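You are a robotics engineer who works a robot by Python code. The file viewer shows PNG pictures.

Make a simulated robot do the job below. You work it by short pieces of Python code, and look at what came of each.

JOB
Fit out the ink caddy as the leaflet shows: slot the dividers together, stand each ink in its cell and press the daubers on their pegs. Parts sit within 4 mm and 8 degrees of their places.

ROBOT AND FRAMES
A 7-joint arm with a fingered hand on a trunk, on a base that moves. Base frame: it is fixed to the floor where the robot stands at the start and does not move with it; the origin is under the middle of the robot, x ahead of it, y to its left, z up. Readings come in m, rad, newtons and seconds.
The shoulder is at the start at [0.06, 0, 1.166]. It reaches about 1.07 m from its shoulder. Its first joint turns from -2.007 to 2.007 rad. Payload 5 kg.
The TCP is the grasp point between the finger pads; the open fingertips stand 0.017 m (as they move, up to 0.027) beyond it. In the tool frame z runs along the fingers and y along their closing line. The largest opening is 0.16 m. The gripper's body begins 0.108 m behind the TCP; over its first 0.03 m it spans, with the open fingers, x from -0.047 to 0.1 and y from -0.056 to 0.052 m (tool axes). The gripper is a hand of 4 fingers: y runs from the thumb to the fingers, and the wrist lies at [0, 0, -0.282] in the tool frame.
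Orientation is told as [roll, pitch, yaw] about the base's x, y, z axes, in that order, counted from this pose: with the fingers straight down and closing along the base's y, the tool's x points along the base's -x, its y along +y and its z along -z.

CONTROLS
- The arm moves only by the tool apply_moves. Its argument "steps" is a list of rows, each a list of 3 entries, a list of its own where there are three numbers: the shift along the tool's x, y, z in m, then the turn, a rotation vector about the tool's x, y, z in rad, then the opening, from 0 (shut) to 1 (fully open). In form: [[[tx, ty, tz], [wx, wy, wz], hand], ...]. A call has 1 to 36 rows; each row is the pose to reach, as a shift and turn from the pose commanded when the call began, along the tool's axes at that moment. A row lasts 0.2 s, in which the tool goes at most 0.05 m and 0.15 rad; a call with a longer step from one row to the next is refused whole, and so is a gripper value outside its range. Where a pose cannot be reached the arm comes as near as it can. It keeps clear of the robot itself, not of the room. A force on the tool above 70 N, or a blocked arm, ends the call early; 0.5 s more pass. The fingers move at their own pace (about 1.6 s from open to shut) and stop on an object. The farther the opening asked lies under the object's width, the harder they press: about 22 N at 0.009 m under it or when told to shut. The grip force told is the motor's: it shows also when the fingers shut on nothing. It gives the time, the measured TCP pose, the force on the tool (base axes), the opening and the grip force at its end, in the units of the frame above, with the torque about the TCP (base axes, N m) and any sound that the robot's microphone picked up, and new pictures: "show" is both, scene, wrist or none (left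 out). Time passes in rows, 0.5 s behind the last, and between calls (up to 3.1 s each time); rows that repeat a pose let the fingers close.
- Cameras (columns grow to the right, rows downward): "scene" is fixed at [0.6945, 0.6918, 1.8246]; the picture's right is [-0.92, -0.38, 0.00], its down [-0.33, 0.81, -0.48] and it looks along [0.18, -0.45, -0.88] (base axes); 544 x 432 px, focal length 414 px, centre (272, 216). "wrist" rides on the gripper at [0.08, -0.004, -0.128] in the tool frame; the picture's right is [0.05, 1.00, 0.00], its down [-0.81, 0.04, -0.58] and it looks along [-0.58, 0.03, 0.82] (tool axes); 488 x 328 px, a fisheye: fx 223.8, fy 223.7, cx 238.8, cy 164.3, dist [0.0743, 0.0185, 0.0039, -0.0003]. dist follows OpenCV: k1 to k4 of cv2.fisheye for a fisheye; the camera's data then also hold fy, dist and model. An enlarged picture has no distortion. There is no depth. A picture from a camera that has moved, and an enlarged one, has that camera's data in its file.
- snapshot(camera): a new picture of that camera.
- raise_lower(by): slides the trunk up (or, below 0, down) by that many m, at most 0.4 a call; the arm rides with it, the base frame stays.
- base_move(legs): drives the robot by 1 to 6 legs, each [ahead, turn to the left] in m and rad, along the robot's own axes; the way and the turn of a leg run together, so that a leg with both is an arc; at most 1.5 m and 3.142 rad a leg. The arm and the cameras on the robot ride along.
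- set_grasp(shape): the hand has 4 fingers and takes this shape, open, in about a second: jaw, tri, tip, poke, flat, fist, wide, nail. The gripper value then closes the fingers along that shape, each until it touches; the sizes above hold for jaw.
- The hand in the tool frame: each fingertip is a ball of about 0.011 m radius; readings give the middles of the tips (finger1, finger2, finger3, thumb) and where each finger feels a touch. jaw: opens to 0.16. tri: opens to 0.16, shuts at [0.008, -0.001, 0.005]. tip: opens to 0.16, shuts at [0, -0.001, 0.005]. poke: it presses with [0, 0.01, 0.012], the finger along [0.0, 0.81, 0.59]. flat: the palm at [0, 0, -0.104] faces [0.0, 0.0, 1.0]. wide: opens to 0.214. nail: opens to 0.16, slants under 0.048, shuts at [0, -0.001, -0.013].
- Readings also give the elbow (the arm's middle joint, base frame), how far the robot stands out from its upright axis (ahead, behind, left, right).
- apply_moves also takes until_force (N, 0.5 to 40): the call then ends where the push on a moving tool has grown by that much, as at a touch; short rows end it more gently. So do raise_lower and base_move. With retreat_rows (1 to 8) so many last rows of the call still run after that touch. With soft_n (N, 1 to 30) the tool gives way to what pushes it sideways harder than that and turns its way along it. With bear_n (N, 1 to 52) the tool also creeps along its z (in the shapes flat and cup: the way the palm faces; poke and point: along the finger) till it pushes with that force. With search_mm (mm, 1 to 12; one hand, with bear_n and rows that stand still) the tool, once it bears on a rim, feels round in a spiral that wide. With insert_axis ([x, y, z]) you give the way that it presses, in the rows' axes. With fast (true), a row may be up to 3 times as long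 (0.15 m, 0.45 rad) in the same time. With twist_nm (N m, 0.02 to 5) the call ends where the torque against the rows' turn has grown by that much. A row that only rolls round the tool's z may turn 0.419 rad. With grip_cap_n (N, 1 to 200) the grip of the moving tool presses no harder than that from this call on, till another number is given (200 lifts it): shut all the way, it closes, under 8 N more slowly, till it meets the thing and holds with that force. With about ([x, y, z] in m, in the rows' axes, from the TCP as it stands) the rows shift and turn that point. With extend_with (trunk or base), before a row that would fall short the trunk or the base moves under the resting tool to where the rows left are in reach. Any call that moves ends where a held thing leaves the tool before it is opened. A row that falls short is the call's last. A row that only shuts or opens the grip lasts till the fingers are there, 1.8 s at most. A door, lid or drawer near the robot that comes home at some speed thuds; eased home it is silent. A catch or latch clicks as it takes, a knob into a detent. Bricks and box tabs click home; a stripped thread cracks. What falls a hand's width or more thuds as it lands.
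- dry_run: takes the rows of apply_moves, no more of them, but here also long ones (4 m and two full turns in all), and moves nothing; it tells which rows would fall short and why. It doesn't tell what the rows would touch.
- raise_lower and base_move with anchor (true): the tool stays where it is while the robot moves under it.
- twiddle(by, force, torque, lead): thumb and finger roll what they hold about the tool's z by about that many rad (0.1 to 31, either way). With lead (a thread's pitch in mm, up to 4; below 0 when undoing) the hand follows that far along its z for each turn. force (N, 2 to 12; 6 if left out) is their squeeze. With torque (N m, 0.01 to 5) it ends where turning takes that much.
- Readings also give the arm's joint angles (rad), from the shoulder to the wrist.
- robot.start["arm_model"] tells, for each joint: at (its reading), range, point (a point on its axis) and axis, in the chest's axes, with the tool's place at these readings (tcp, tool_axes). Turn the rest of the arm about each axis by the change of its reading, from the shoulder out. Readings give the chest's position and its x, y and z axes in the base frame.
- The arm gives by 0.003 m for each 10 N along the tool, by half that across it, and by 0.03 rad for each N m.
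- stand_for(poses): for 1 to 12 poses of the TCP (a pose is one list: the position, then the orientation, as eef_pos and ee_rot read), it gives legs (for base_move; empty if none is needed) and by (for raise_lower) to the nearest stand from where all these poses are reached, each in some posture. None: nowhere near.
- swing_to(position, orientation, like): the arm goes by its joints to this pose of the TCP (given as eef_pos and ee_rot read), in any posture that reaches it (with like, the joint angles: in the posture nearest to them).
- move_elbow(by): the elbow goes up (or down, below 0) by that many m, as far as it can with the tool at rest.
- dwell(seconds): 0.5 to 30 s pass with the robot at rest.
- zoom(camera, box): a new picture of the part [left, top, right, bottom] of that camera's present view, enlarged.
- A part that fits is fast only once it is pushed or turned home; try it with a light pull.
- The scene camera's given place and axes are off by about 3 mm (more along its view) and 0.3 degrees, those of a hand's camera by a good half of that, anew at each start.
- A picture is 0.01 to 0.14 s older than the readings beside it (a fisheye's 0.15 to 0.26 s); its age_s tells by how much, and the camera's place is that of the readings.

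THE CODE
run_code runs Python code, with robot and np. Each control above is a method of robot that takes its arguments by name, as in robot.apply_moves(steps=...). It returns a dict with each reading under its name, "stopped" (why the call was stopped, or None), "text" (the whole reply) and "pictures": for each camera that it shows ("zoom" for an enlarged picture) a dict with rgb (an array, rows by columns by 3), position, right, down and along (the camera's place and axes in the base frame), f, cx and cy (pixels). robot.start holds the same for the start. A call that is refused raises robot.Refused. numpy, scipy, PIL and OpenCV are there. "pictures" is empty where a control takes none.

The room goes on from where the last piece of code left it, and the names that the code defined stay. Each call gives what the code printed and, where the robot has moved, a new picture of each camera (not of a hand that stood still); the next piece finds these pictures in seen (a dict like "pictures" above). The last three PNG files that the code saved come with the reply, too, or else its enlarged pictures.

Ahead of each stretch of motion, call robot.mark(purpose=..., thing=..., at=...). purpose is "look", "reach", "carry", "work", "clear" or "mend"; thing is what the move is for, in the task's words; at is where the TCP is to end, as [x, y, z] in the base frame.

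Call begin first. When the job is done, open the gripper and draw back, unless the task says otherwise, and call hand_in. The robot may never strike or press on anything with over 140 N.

Request:
begin()

```text
The code runs in /workdir/runs/start0.
time: 0.0
eef_pos: [0.4216, -0.3451, 1.0596]
ee_rot: [0.001, 0.0, 0.0]
force: [-0.3, 0.6, -0.4]
ft_torque: [0.03, -0.01, -0.01]
width: 0.1601
finger_force: 0.0
shape: jaw
fingertips: [[0.0299, 0.0898, 0.0076], [-0.0001, 0.0899, 0.0071], [-0.0297, 0.0906, 0.0063], [-0.0003, -0.0925, 0.0042]]
joint angles: [0.742, 0.295, -0.024, 1.861, -0.305, 1.157, -2.658]
elbow: [0.1694, -0.1011, 1.5244]
trunk travel left (down, up): [-0.775, 0.215]
robot x, y, heading: [0.0, 0.0003, -0.0]
stands out: [0.486, 0.302, 0.345, 0.454]
chest position: [0.0003, -0.0001, 1.1663]
chest axes: [[1.0, 0.0, 0.0], [0.0, 1.0, 0.0001], [0.0, -0.0001, 1.0]]
at 0 s; pictures: scene, wrist
```

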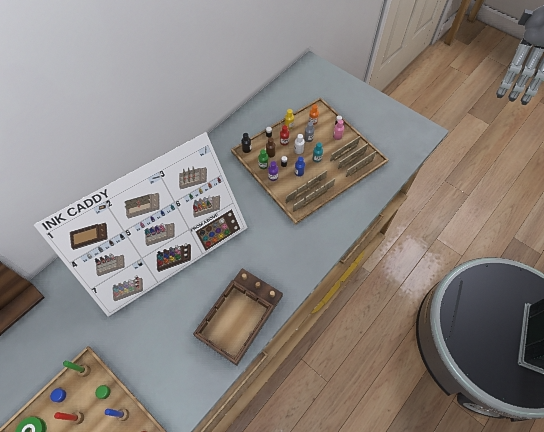

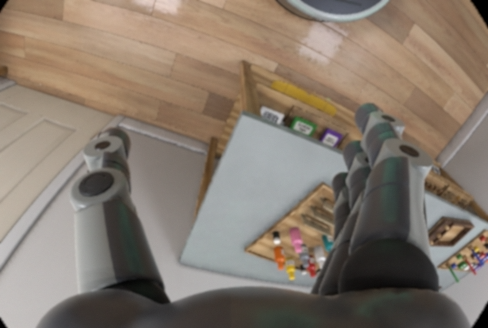

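```python
import numpy as np
from PIL import Image
print(robot.start.keys())
print(robot.start['arm_model'])
for k,v in robot.start['pictures'].items():
    print(k,{a:b for a,b in v.items() if a!='rgb'})
def Z(cam,box,name=None):
    r=robot.zoom(camera=cam,box=box)
    p=r['pictures']['zoom']
    if name: Image.fromarray(p['rgb']).save(name)
    return p
p=Z('scene',[25,120,260,325],'a.png'); print(p['rgb'].shape,{a:b for a,b in p.items() if a!='rgb'})
p=Z('scene',[225,90,395,230],'b.png')
p=Z('scene',[180,260,300,370],'c.png')
```

```text
dict_keys(['stopped', 'text', 'time', 'eef_pos', 'ee_rot', 'force', 'ft_torque', 'width', 'finger_force', 'shape', 'fingertips', 'joint angles', 'elbow', 'trunk travel left (down, up)', 'robot x, y, heading', 'stands out', 'chest position', 'chest axes', 'pictures', 'arm_model'])
{'at': [0.74211, 0.29496, -0.02513, 1.86035, -0.30596, 1.15646, -2.65761], 'range': [[-1.95477, 1.95477], [-0.31416, 2.70526], [-2.56563, 2.56563], [0.03491, 2.56563], [-2.86234, 2.86234], [-2.86234, 2.86234], [-3.00197, 3.00197]], 'point': [[0.06, 0.0001, -0.0999], [0.06, 0.0001, 0.0001], [0.0848, -0.0227, 0.1111], [0.17, -0.1022, 0.3588], [0.2612, -0.1903, 0.3223], [0.4211, -0.3456, 0.1749], [0.4212, -0.3456, 0.1049]], 'axis': [[0.0, -0.0001, -1.0], [0.6758, 0.7371, 0.0], [0.2142, -0.1964, 0.9568], [0.6933, 0.7206, -0.0073], [0.5983, -0.5812, -0.5517], [0.7669, 0.403, -0.4995], [0.0008, 0.0002, -1.0]], 'slides': [False, False, False, False, False, False, False], 'tcp': [0.4213, -0.3456, -0.1068], 'tool_axes': [[-1.0, 0.0, -0.0008], [0.0, 1.0, 0.0002], [0.0008, 0.0002, -1.0]]}
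scene {'position': array([0.6945, 0.6918, 1.8246]), 'right': array([-0.9246, -0.381 ,  0.    ]), 'down': array([-0.3335,  0.8092, -0.4837]), 'along': array([ 0.1843, -0.4472, -0.8752]), 'f': 414.1, 'cx': 272.0, 'cy': 216.0, 'age_s': 0.071}
wrist {'position': array([ 0.3407, -0.3507,  1.1877]), 'right': array([-5.370e-02,  9.986e-01,  8.000e-04]), 'down': array([0.815 , 0.0435, 0.5779]), 'along': array([ 0.577 ,  0.0317, -0.8162]), 'f': 223.8, 'cx': 238.8, 'cy': 164.3, 'fy': 223.7, 'dist': array([ 0.0743,  0.0185,  0.0039, -0.0003]), 'model': 'fisheye', 'age_s': 0.218}
(432, 544, 3) {'position': array([0.6945, 0.6918, 1.8246]), 'right': array([-0.9246, -0.381 ,  0.    ]), 'down': array([-0.3335,  0.8092, -0.4837]), 'along': array([ 0.1843, -0.4472, -0.8752]), 'f': 872.7, 'cx': 544.9, 'cy': 202.3, 'age_s': 0.071}
at 0 s; pictures: a.png, b.png, c.png
```

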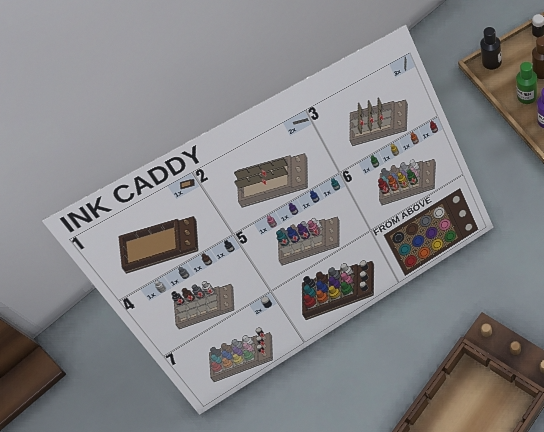

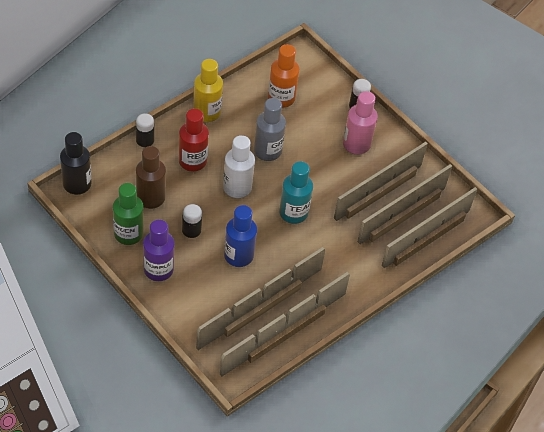

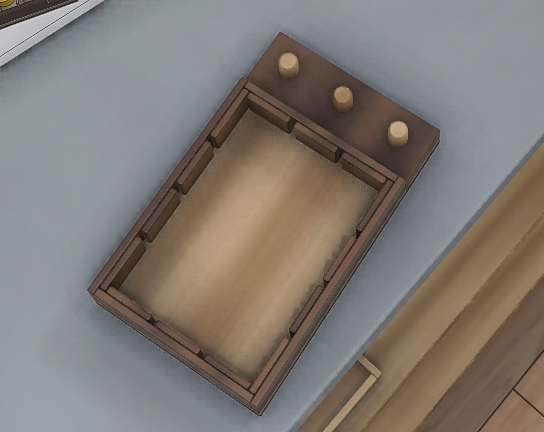

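```python
def mosaic(ims,name,cols=2):
    h,w=ims[0].shape[:2]
    rows=(len(ims)+cols-1)//cols
    M=np.zeros((rows*h,cols*w,3),np.uint8)
    for i,im in enumerate(ims):
        M[(i//cols)*h:(i//cols+1)*h,(i%cols)*w:(i%cols+1)*w]=im
    Image.fromarray(M).save(name)
def ZC(cx,cy,w,cam='scene'):
    asp=432/544 if cam=='scene' else 328/488
    return Z(cam,[int(cx-w/2),int(cy-w*asp/2),int(cx+w/2),int(cy+w*asp/2)])
ims=[ZC(*c,76)['rgb'] for c in [(88,232),(142,202),(192,172),(110,262)]]
mosaic(ims,'a.png')
ims=[ZC(*c,76)['rgb'] for c in [(160,232),(206,202),(130,286),(175,257)]]
mosaic(ims,'b.png')
p=ZC(218,232,66)
Image.fromarray(p['rgb']).resize((1088,864),Image.LANCZOS).save('c.png')
```

```text
at 0 s; pictures: a.png, b.png, c.png
```

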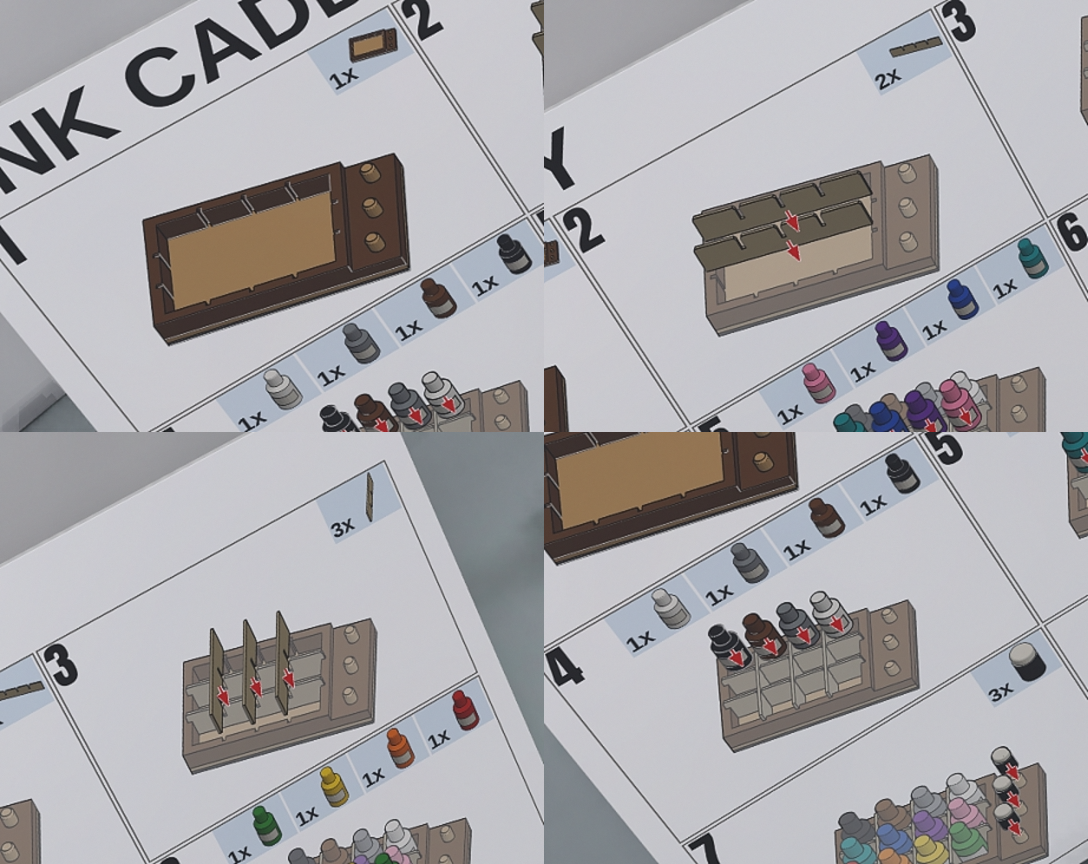

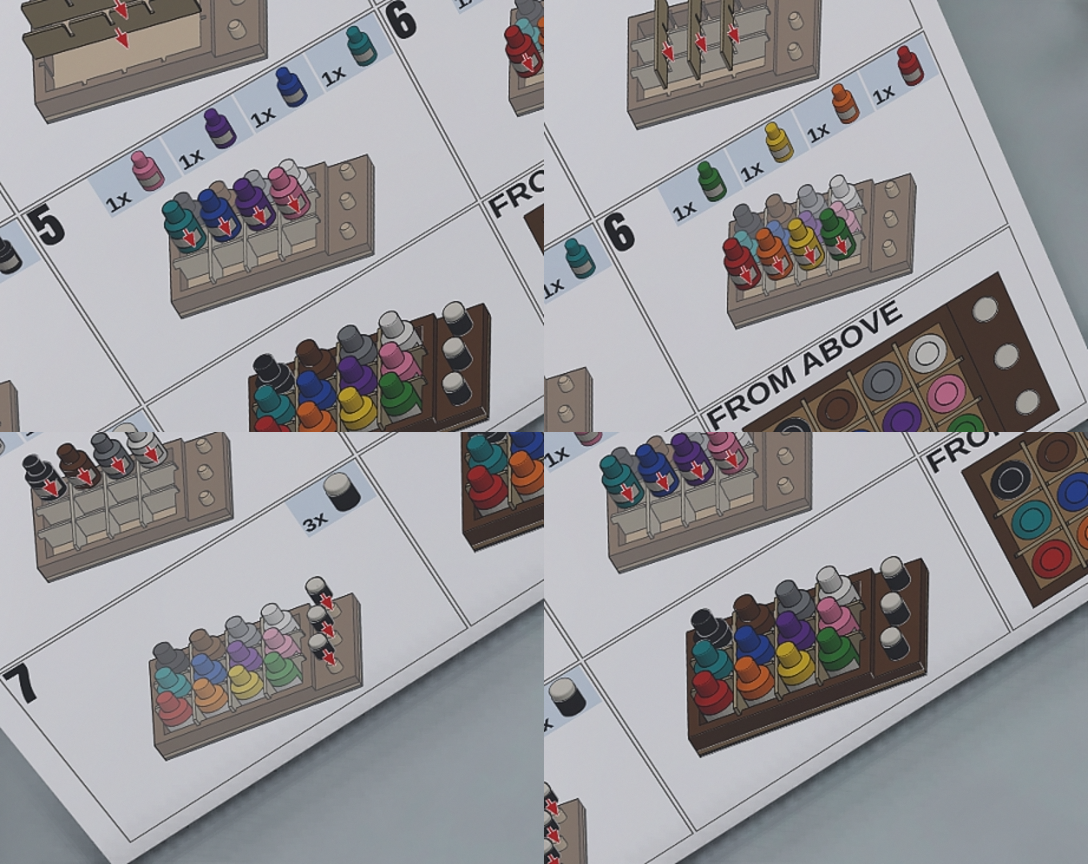

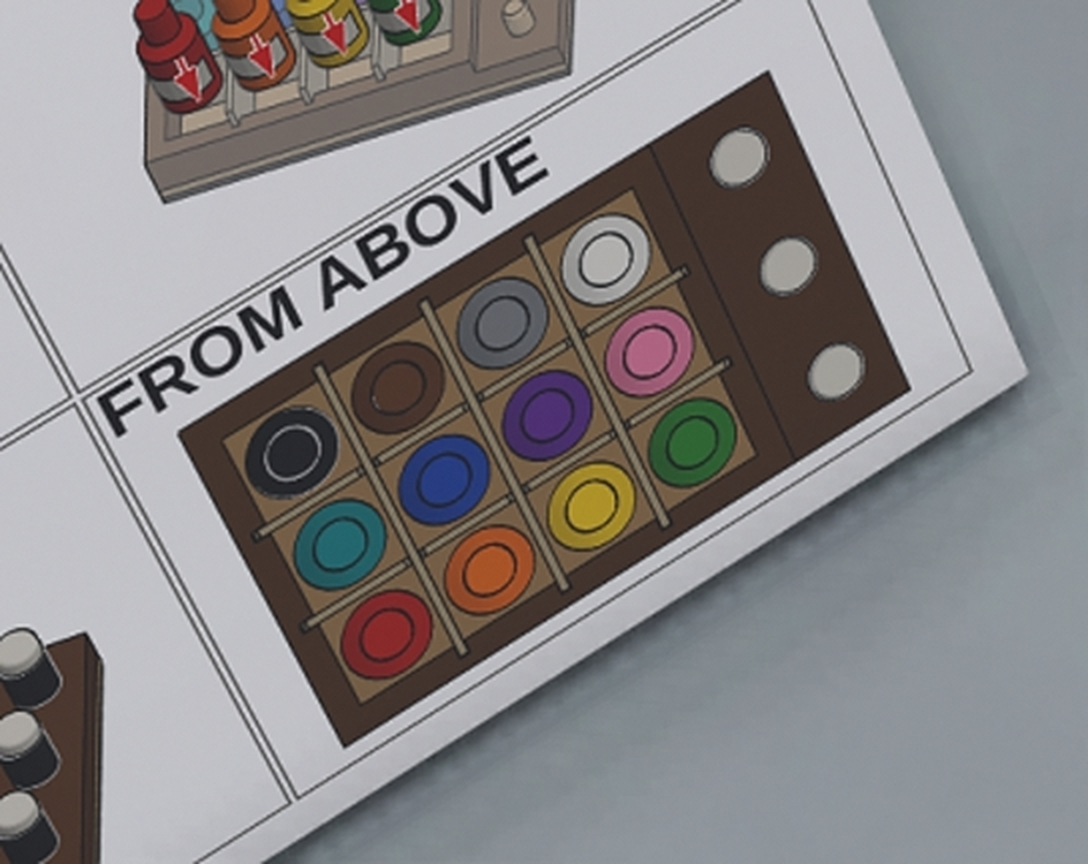

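```python
S={}
def up(p,name,s=2):
    im=Image.fromarray(p['rgb']); im.resize((im.width*s,im.height*s),Image.LANCZOS).save(name)
S['long']=ZC(311,190,70); up(S['long'],'a.png')
S['short']=ZC(353,157,70); up(S['short'],'b.png')
S['caddy']=ZC(238,316,130); up(S['caddy'],'c.png')
```

```text
at 0 s; pictures: a.png, b.png, c.png
```

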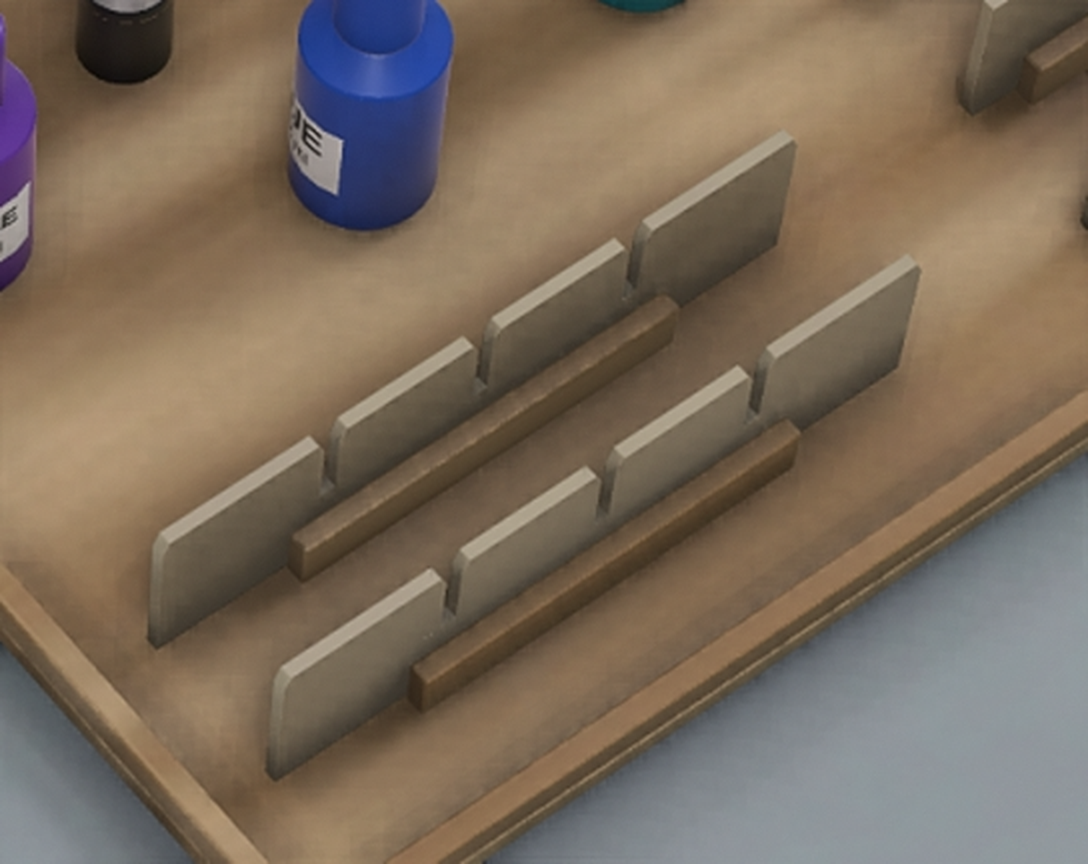

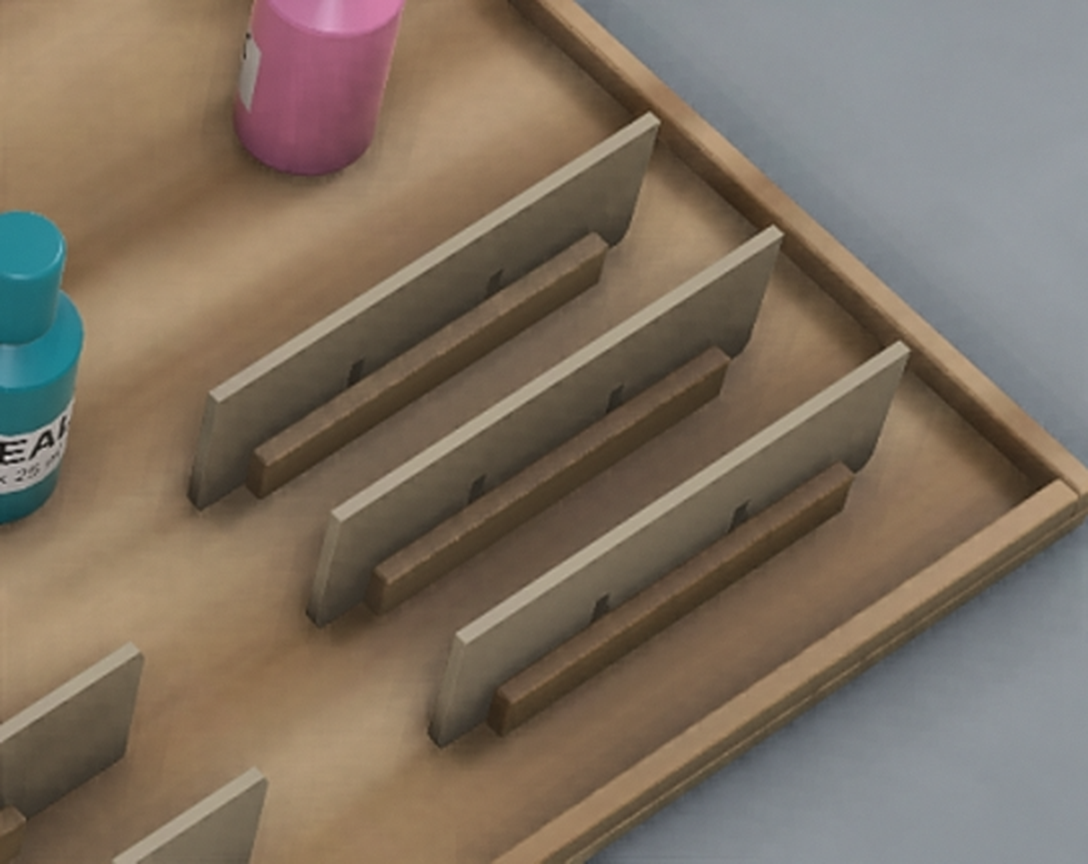

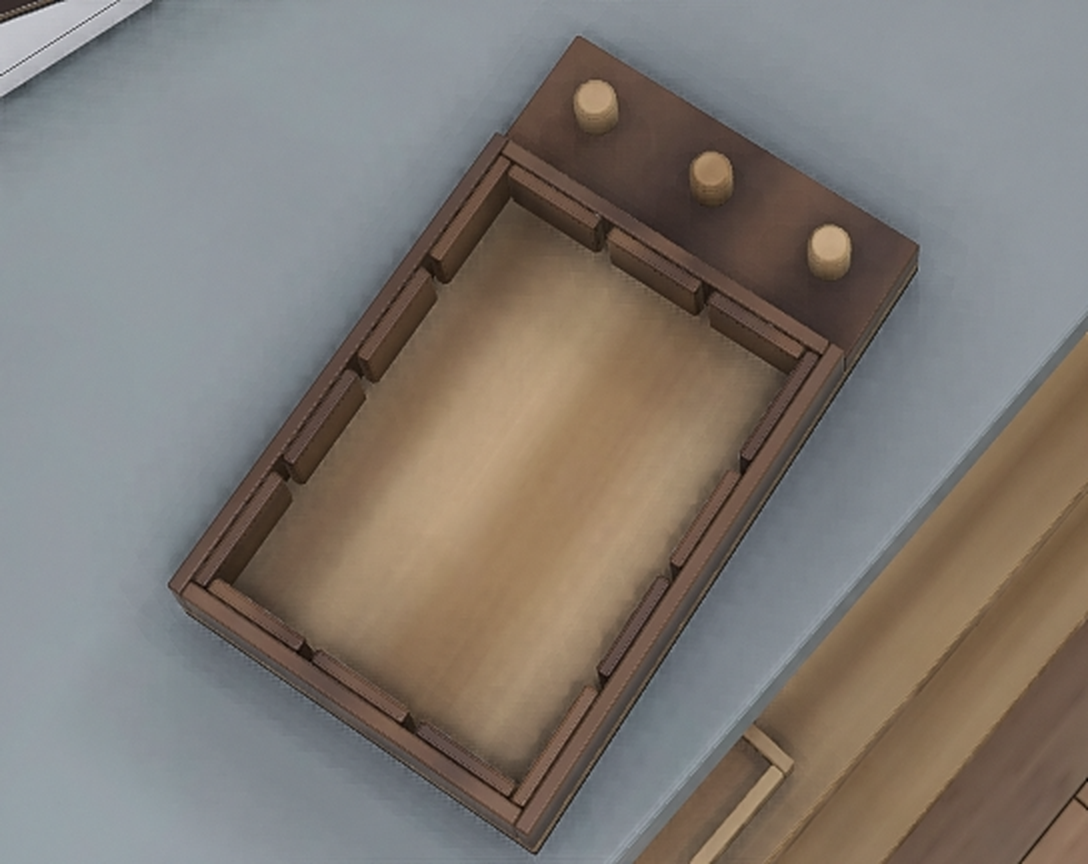

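```python
W0={}
W0['tray']=ZC(295,235,120,'wrist'); up(W0['tray'],'a.png')
print({a:b for a,b in W0['tray'].items() if a!='rgb'},W0['tray']['rgb'].shape)
W0['caddy']=ZC(450,232,72,'wrist'); up(W0['caddy'],'b.png')
S['tray']=ZC(310,160,170); up(S['tray'],'c.png')
```

```text
{'position': array([ 0.3407, -0.3507,  1.1877]), 'right': array([-5.370e-02,  9.986e-01,  8.000e-04]), 'down': array([0.815 , 0.0435, 0.5779]), 'along': array([ 0.577 ,  0.0317, -0.8162]), 'f': 793.2, 'cx': 14.1, 'cy': -34.7, 'age_s': 0.218} (488, 488, 3)
at 0 s; pictures: a.png, b.png, c.png
```

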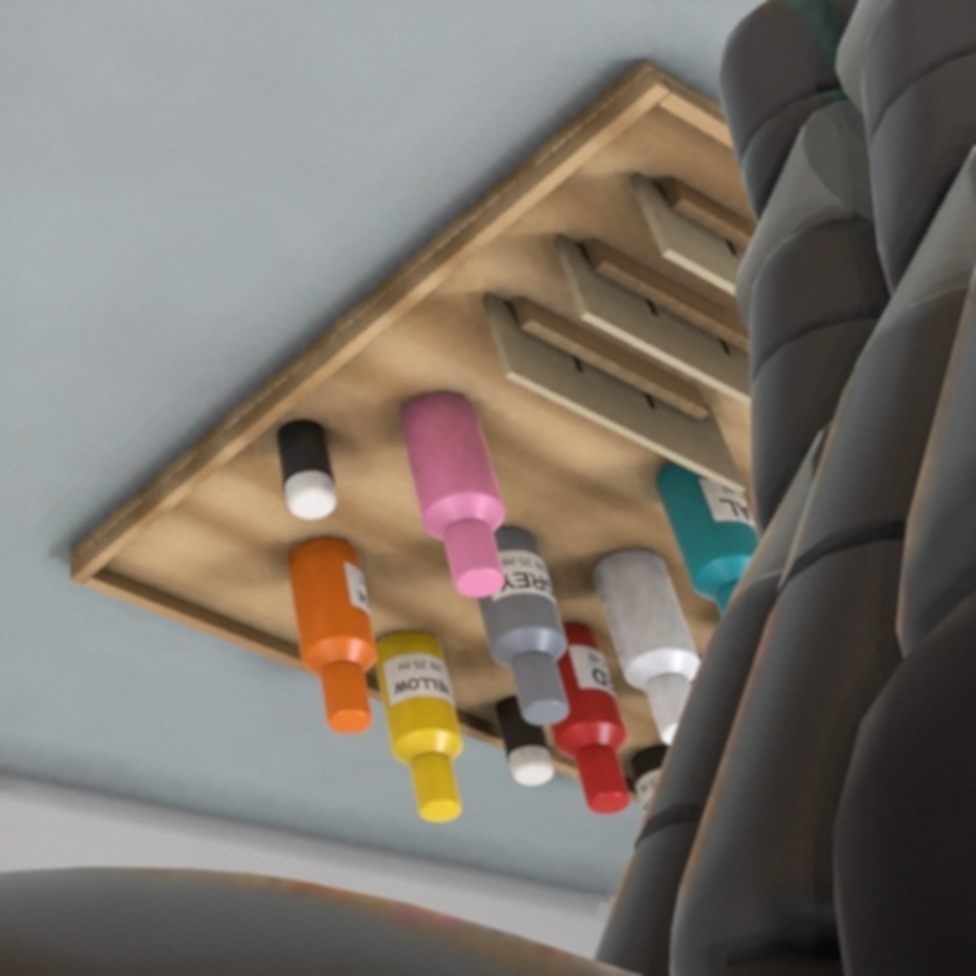

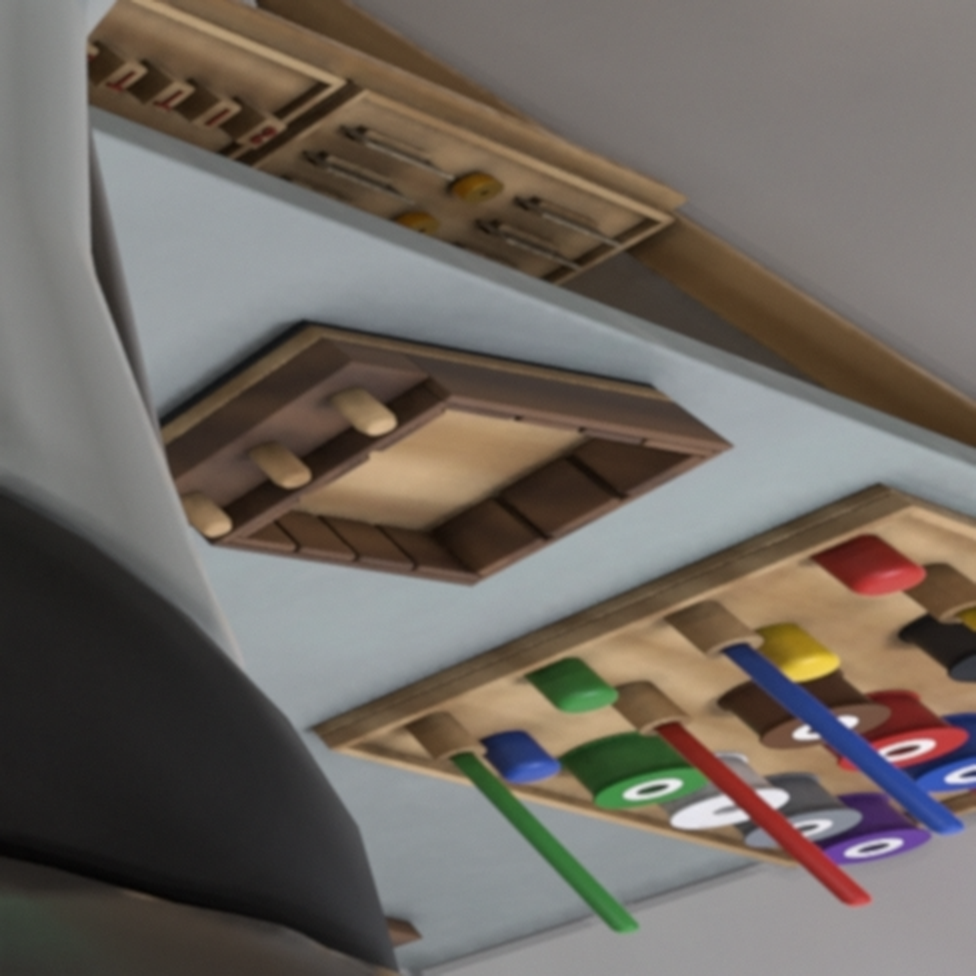

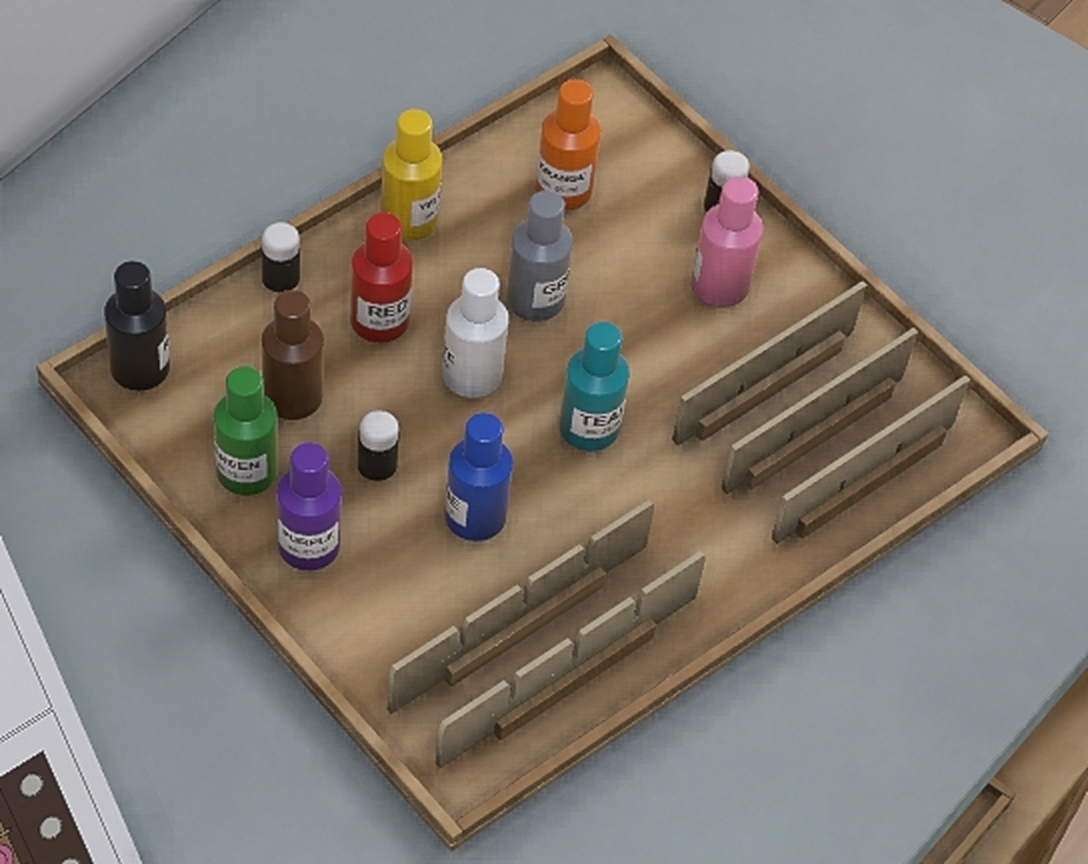

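```python
import cv2
from scipy.spatial.transform import Rotation as Rot
from scipy.optimize import least_squares
np.set_printoptions(precision=4,suppress=True,linewidth=150)
def ray(p,u,v,s=2):
    u/=s; v/=s
    if p.get('model')=='fisheye':
        K=np.array([[p['f'],0,p['cx']],[0,p['fy'],p['cy']],[0,0,1]])
        x,y=cv2.fisheye.undistortPoints(np.array([[[u,v]]],float),K,np.array(p['dist'],float))[0,0]
    else:
        x=(u-p['cx'])/p['f']; y=(v-p['cy'])/p['f']
    d=p['along']+x*p['right']+y*p['down']
    return np.array(p['position']),d/np.linalg.norm(d)
def tri(*rays):
    A=np.zeros((3,3));b=np.zeros(3)
    for o,d in rays:
        M=np.eye(3)-np.outer(d,d);A+=M;b+=M@o
    X=np.linalg.solve(A,b)
    return X,[round(float(np.linalg.norm(np.cross(X-o,d))),4) for o,d in rays]
def onz(p,u,v,z,s=2):
    o,d=ray(p,u,v,s); return o+d*(z-o[2])/d[2]
def proj(p,X,s=2):
    X=np.atleast_2d(X)-p['position']
    c=np.stack([X@p['right'],X@p['down'],X@p['along']],1)
    if p.get('model')=='fisheye':
        r=np.hypot(c[:,0],c[:,1]); th=np.arctan2(r,c[:,2]);k=p['dist']
        td=th*(1+k[0]*th**2+k[1]*th**4+k[2]*th**6+k[3]*th**8)
        return s*np.stack([p['cx']+p['f']*td*c[:,0]/r,p['cy']+p['fy']*td*c[:,1]/r],1)
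    return s*np.stack([p['cx']+p['f']*c[:,0]/c[:,2],p['cy']+p['f']*c[:,1]/c[:,2]],1)
pairs={'pink':((739,191),(480,580)),'orange':((576,93),(349,719)),'yellow':((414,123),(439,808)),'grey':((547,205),(544,711)),'red':((384,226),(607,801)),
'daub1':((731,163),(312,502)),'daub2':((281,235),(532,772)),'traycorner':((610,37),(75,580)),'traycorner2':((1047,435),(660,80)),'short1end':((863,285),(508,374)),'short2end':((915,331),(584,315)),'short3end':((967,379),(665,255))}
for k,(a,b) in pairs.items(): print(k,*tri(ray(S['tray'],*a),ray(W0['tray'],*b)))
pairs={'peg1':((829,240),(381,422)),'peg2':((711,167),(296,476)),'peg3':((596,96),(219,526)),'c_nl':((527,838),(733,446)),'c_fl':((168,586),(476,585)),'c_fr':((499,133),(215,545)),'c_nr':((843,349),(449,398))}
for k,(a,b) in pairs.items(): print(k,*tri(ray(S['caddy'],*a),ray(W0['caddy'],*b)))
```

```text
pink [ 0.8272 -0.1699  0.8737] [0.0009, 0.0009]
orange [ 0.9187 -0.1992  0.8735] [0.0006, 0.0006]
yellow [ 0.9837 -0.1518  0.8735] [0.0006, 0.0006]
grey [ 0.9078 -0.1279  0.874 ] [0.0003, 0.0003]
red [ 0.9733 -0.0867  0.8741] [0.0006, 0.0006]
daub1 [ 0.8415 -0.2201  0.8353] [0.0012, 0.0012]
daub2 [ 1.0283 -0.0937  0.8355] [0.001, 0.001]
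traycorner [ 0.9298 -0.2998  0.8125] [0.0005, 0.0005]
traycorner2 [ 0.6546 -0.1372  0.8119] [0.0017, 0.0017]
short1end [ 0.7598 -0.1673  0.8404] [0.0005, 0.0005]
short2end [ 0.7292 -0.1496  0.8408] [0.0006, 0.0006]
short3end [ 0.6994 -0.1316  0.8413] [0.0001, 0.0001]
peg1 [0.8181 0.3887 0.8393] [0.0017, 0.0017]
peg2 [0.8595 0.3812 0.8394] [0.0014, 0.0014]
peg3 [0.9004 0.3738 0.8397] [0.0013, 0.0013]
c_nl [0.8323 0.5737 0.8339] [0.0003, 0.0003]
c_fl [0.9532 0.5513 0.8346] [0.0009, 0.0009]
c_fr [0.924  0.3938 0.8347] [0.0008, 0.0008]
c_nr [0.8041 0.4151 0.8345] [0.0002, 0.0002]
at 0 s; pictures: none, as the robot has not moved
```

```python
caps={'pink':(739,191),'orange':(576,93),'yellow':(414,123),'grey':(547,205),'red':(384,226),'white':(481,281),'teal':(603,335),'blue':(484,426),'purple':(309,457),'green':(244,380),'brown':(292,304),'black':(132,274)}
B={k:onz(S['tray'],*v,0.874) for k,v in caps.items()}
for k,v in B.items(): print(k,v)
D={k:onz(S['tray'],*v,0.8355) for k,v in {'d1':(731,163),'d2':(281,235),'d3':(379,423)}.items()}
print(D)
LD={'L1':[onz(S['long'],*q,0.841) for q in [(158,537),(790,135)]],'L2':[onz(S['long'],*q,0.841) for q in [(280,671),(915,260)]],
'S1':[onz(S['short'],*q,0.841) for q in [(212,397),(655,117)]],'S2':[onz(S['short'],*q,0.841) for q in [(336,516),(778,231)]],'S3':[onz(S['short'],*q,0.841) for q in [(462,637),(905,346)]]}
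for k,(a,b) in LD.items(): print(k,a,b,(a+b)/2,np.linalg.norm(a-b),np.degrees(np.arctan2(*(a-b)[1::-1])))
sc=robot.start['pictures']['scene']
for q in [(447,130),(232,402),(310,48),(40,265)]: print(q,onz(sc,*q,0.80,1))
for q in [(610,37),(1047,435),(455,845),(38,371)]: print('tray',onz(S['tray'],*q,0.812))
for q in [(35,222),(207,132),(247,229),(110,316)]: print('leaflet',onz(sc,*q,0.80,1), onz(sc,*q,0.95,1))
for q in [(420,330),(500,258),(480,420)]: print('base',onz(sc,*q,0.25,1))
# thickness etc.
print(np.linalg.norm(onz(S['short'],900,341,0.841)-onz(S['short'],910,351,0.841)))
print('capdia',np.linalg.norm(onz(S['tray'],586,335,0.874)-onz(S['tray'],621,335,0.874)),'body',np.linalg.norm(onz(S['tray'],567,380,0.85)-onz(S['tray'],629,380,0.85)),'daub',np.linalg.norm(onz(S['tray'],360,430,0.83)-onz(S['tray'],398,430,0.83)))
```

```text
pink [ 0.8277 -0.1706  0.874 ]
orange [ 0.9189 -0.1995  0.874 ]
yellow [ 0.9839 -0.152   0.874 ]
grey [ 0.908  -0.1282  0.874 ]
red [ 0.9738 -0.0874  0.874 ]
white [ 0.9206 -0.0739  0.874 ]
teal [ 0.8585 -0.0656  0.874 ]
blue [0.8905 0.0027 0.874 ]
purple [0.9559 0.048  0.874 ]
green [0.999  0.0198 0.874 ]
brown [ 0.9957 -0.0285  0.874 ]
black [ 1.0704 -0.0167  0.874 ]
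{'d1': array([ 0.8423, -0.2212,  0.8355]), 'd2': array([ 1.029 , -0.0948,  0.8355]), 'd3': array([ 0.9439, -0.0083,  0.8355])}
L1 [0.8891 0.116  0.841 ] [ 0.8125 -0.0104  0.841 ] [0.8508 0.0528 0.841 ] 0.14779283847467298 58.79708398509837
L2 [0.8589 0.1337 0.841 ] [0.7823 0.0074 0.841 ] [0.8206 0.0706 0.841 ] 0.14776299702752446 58.76460488562844
S1 [ 0.818  -0.0709  0.841 ] [ 0.7596 -0.1687  0.841 ] [ 0.7888 -0.1198  0.841 ] 0.11392885508611612 59.12244461065041
S2 [ 0.7876 -0.0533  0.841 ] [ 0.7295 -0.1506  0.841 ] [ 0.7586 -0.102   0.841 ] 0.11333898034402685 59.16183278194405
S3 [ 0.7574 -0.0358  0.841 ] [ 0.6994 -0.133   0.841 ] [ 0.7284 -0.0844  0.841 ] 0.1132134036580181 59.15902560400933
(447, 130) [ 0.5131 -0.3348  0.8   ]
(232, 402) [0.8106 0.6478 0.8   ]
(310, 48) [ 1.0488 -0.5312  0.8   ]
(40, 265) [1.4229 0.5402 0.8   ]
tray [ 0.9303 -0.301   0.812 ]
tray [ 0.6558 -0.1385  0.812 ]
tray [0.8365 0.1725 0.812 ]
tray [1.1121 0.0086 0.812 ]
leaflet [1.5175 0.4393 0.8   ] [1.397  0.4763 0.95  ]
leaflet [ 1.2181 -0.0354  0.8   ] [1.1414 0.071  0.95  ]
leaflet [0.9588 0.2329 0.8   ] [0.9201 0.3001 0.95  ]
leaflet [1.1753 0.5857 0.8   ] [1.1049 0.6012 0.95  ]
base [0.3229 0.1287 0.25  ]
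base [ 0.0836 -0.2876  0.25  ]
base [0.066  0.3525 0.25  ]
0.002889702599134306
capdia 0.015861598278183904 body 0.028511223985249343 daub 0.017632018383660127
at 0 s; pictures: none, as the robot has not moved
```

```python
S['front']=Z('scene',[270,110,544,432]); up(S['front'],'a.png')
W0['front']=Z('wrist',[200,0,400,170]); up(W0['front'],'b.png')
S['hand']=Z('scene',[454,10,544,110]); up(S['hand'],'c.png')
def Ryaw(yaw,roll=0,pitch=0):
    return Rot.from_euler('xyz',[roll,pitch,yaw]).as_matrix()@np.diag([-1.,1,-1])
poses=[[1.07,-0.017,0.865,0,0,-1.5],[0.984,-0.152,0.865,0,0,-1.5],[0.842,-0.221,0.83,0,0,-1.5],[1.029,-0.095,0.83,0,0,-1.5],[0.728,-0.084,0.83,0,0,-2.11],[0.88,0.48,0.83,0,0,-1.75],[0.88,0.48,0.83,0,0,-0.17],[0.93,0.53,0.95,0,0,-0.95],[1.07,-0.017,0.96,0,0,-1.5]]
r=robot.stand_for(poses=poses); print(r['text'])
```

```text
legs: [[0.0, 0.464], [0.3354, 0.0], [0.0, -0.464]]
by: 0.0
at 0 s; pictures: scene, wrist, a.png, b.png, c.png
```

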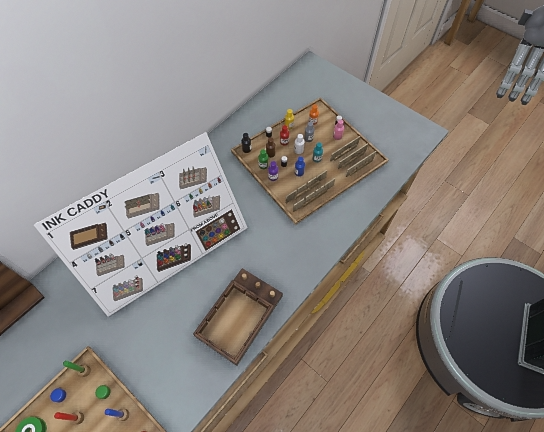

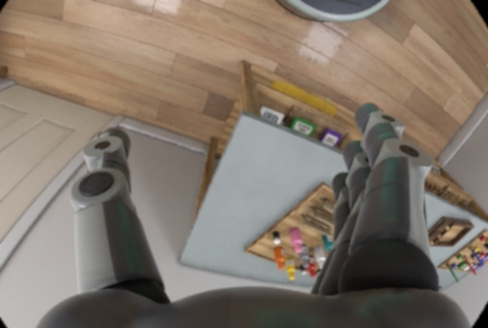

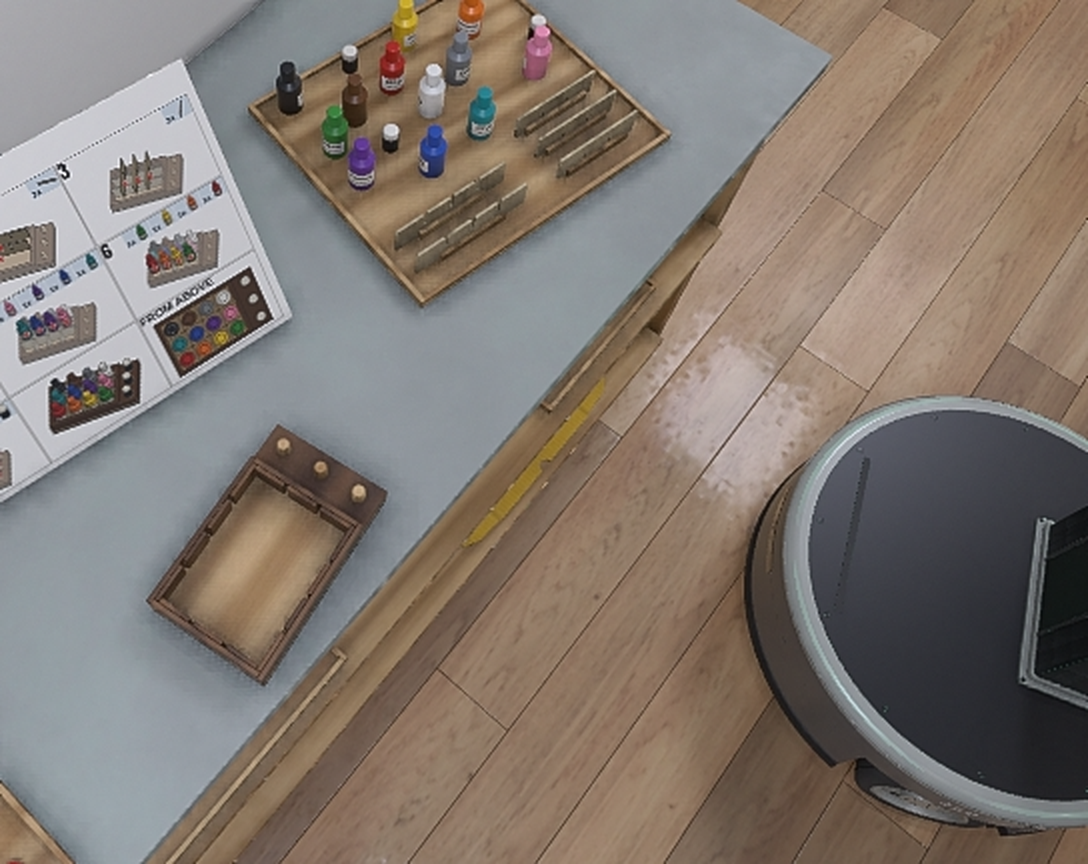

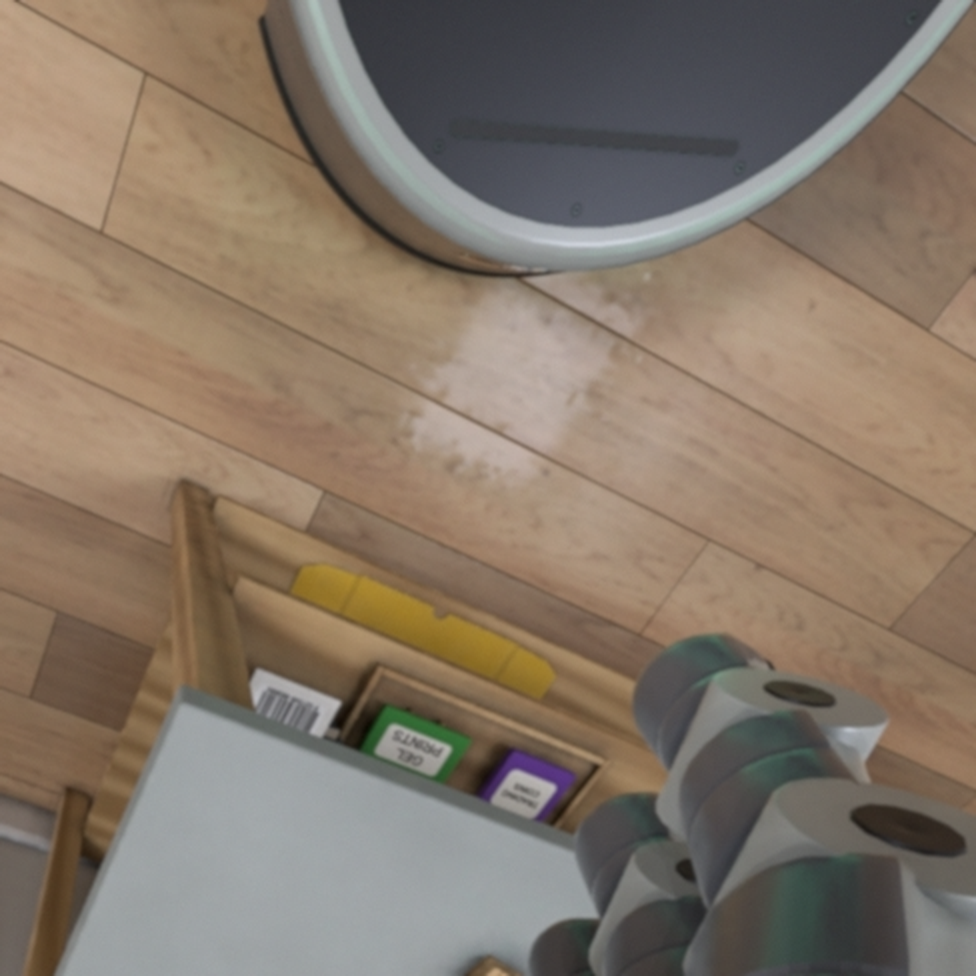

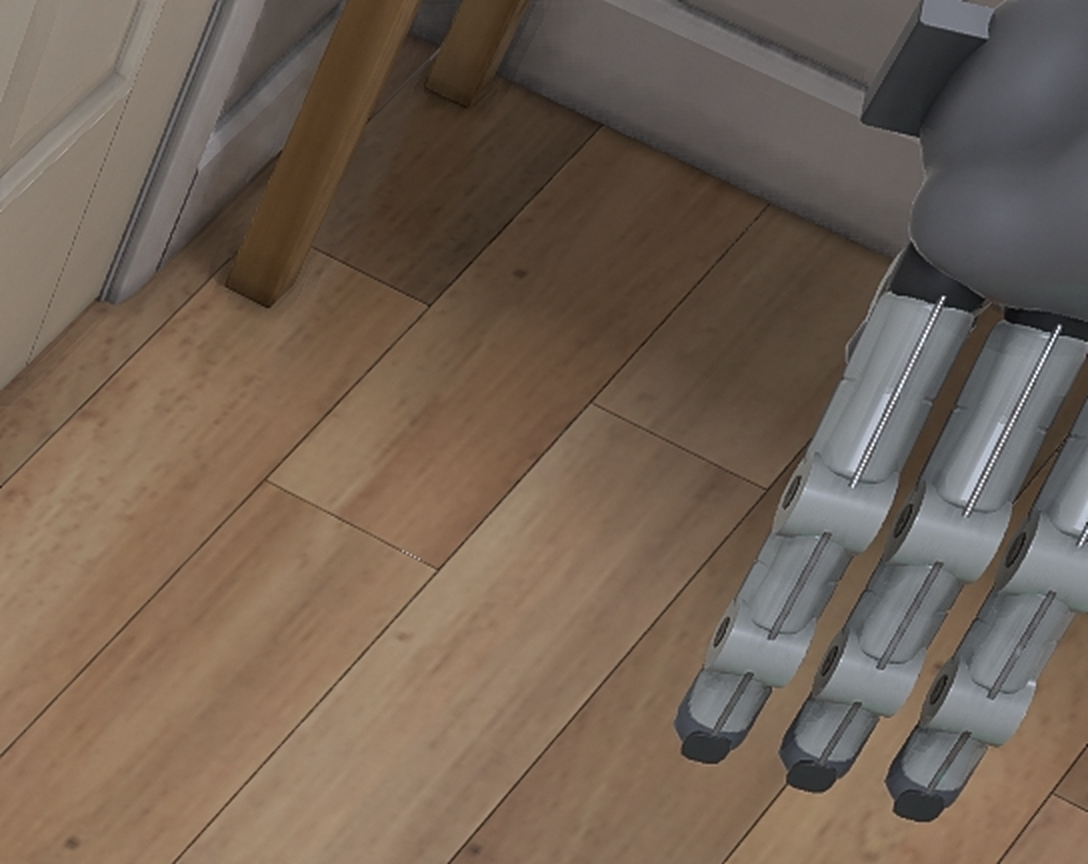

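```python
print('leg',onz(W0['front'],185,480,0.0), 'shelf corner',tri(ray(W0['front'],240,578),ray(S['front'],720,233)),tri(ray(W0['front'],220,497),ray(S['front'],662,338)))
robot.mark(purpose='reach',thing='long divider',at=[0.84,0.025,1.06])
r=robot.base_move(legs=[[0.0,0.44],[0.340,0.0]]); print(r['text'])
last=r
```

```text
leg [ 0.5292 -0.317   0.    ] shelf corner (array([ 0.5308, -0.2793,  0.4623]), [0.0022, 0.0022]) (array([ 0.5303, -0.2792,  0.1184]), [0.0041, 0.0041])
time: 3.4
eef_pos: [0.8374, 0.0062, 1.0581]
ee_rot: [0.0, 0.003, 0.434]
force: [-0.3, -0.1, -0.6]
ft_torque: [-0.04, 0.06, 0.02]
width: 0.1601
finger_force: 0.1
shape: jaw
fingertips: [[0.0305, 0.0894, 0.0061], [-0.0003, 0.0906, 0.0062], [-0.0298, 0.0906, 0.0067], [-0.0003, -0.0925, 0.0042]]
joint angles: [0.742, 0.297, -0.026, 1.859, -0.309, 1.159, -2.656]
elbow: [0.5044, 0.1222, 1.5255]
trunk travel left (down, up): [-0.775, 0.215]
robot x, y, heading: [0.3074, 0.1416, 0.433]
stands out: [0.489, 0.302, 0.345, 0.454]
chest position: [0.3111, 0.1429, 1.1669]
chest axes: [[0.9073, 0.4206, -0.0015], [-0.4206, 0.9073, 0.0], [0.0014, 0.0006, 1.0]]
at 3 s; pictures: scene, wrist
```

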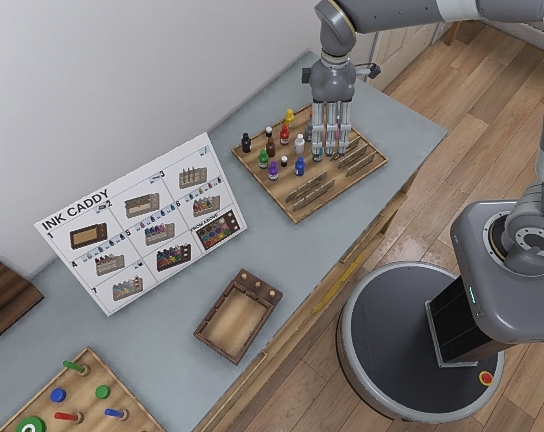

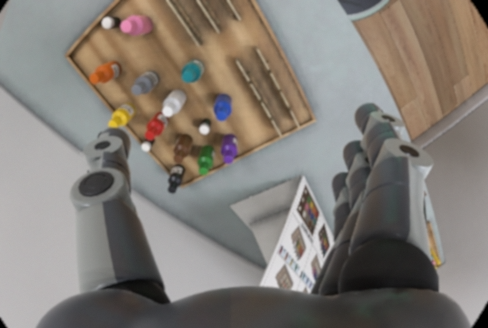

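```python
def ZP(X,w,cam='wrist'):
    p=robot.snapshot(camera=cam)['pictures'][cam]
    u,v=proj(p,X,1)[0]
    Wd,H=(488,328) if cam=='wrist' else (544,432)
    h=w if cam=='wrist' else w*432/544
    l=int(np.clip(u-w/2,0,Wd-w));t=int(np.clip(v-h/2,0,H-h))
    return Z(cam,[l,t,l+int(w),t+int(h)])
W1={'pose':r}
W1['long']=Z('wrist',[215,35,325,145]); up(W1['long'],'a.png')
W1['b1']=Z('wrist',[85,5,205,125]); up(W1['b1'],'b.png')
W1['b2']=Z('wrist',[130,80,250,200]); up(W1['b2'],'c.png')
for k in ['long','b1','b2']: print({a:b for a,b in W1[k].items() if a!='rgb'})
```

```text
{'position': array([ 0.7677, -0.0309,  1.1857]), 'right': array([-0.467 ,  0.8842,  0.0021]), 'down': array([0.7239, 0.381 , 0.5752]), 'along': array([ 0.5078,  0.2701, -0.818 ]), 'f': 852.8, 'cx': 106.4, 'cy': 561.6, 'age_s': 0.216}
{'position': array([ 0.7677, -0.0309,  1.1857]), 'right': array([-0.467 ,  0.8842,  0.0021]), 'down': array([0.7239, 0.381 , 0.5752]), 'along': array([ 0.5078,  0.2701, -0.818 ]), 'f': 639.8, 'cx': 583.4, 'cy': 601.9, 'age_s': 0.216}
{'position': array([ 0.7677, -0.0309,  1.1857]), 'right': array([-0.467 ,  0.8842,  0.0021]), 'down': array([0.7239, 0.381 , 0.5752]), 'along': array([ 0.5078,  0.2701, -0.818 ]), 'f': 826.8, 'cx': 444.8, 'cy': 345.6, 'age_s': 0.216}
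at 3 s; pictures: a.png, b.png, c.png
```

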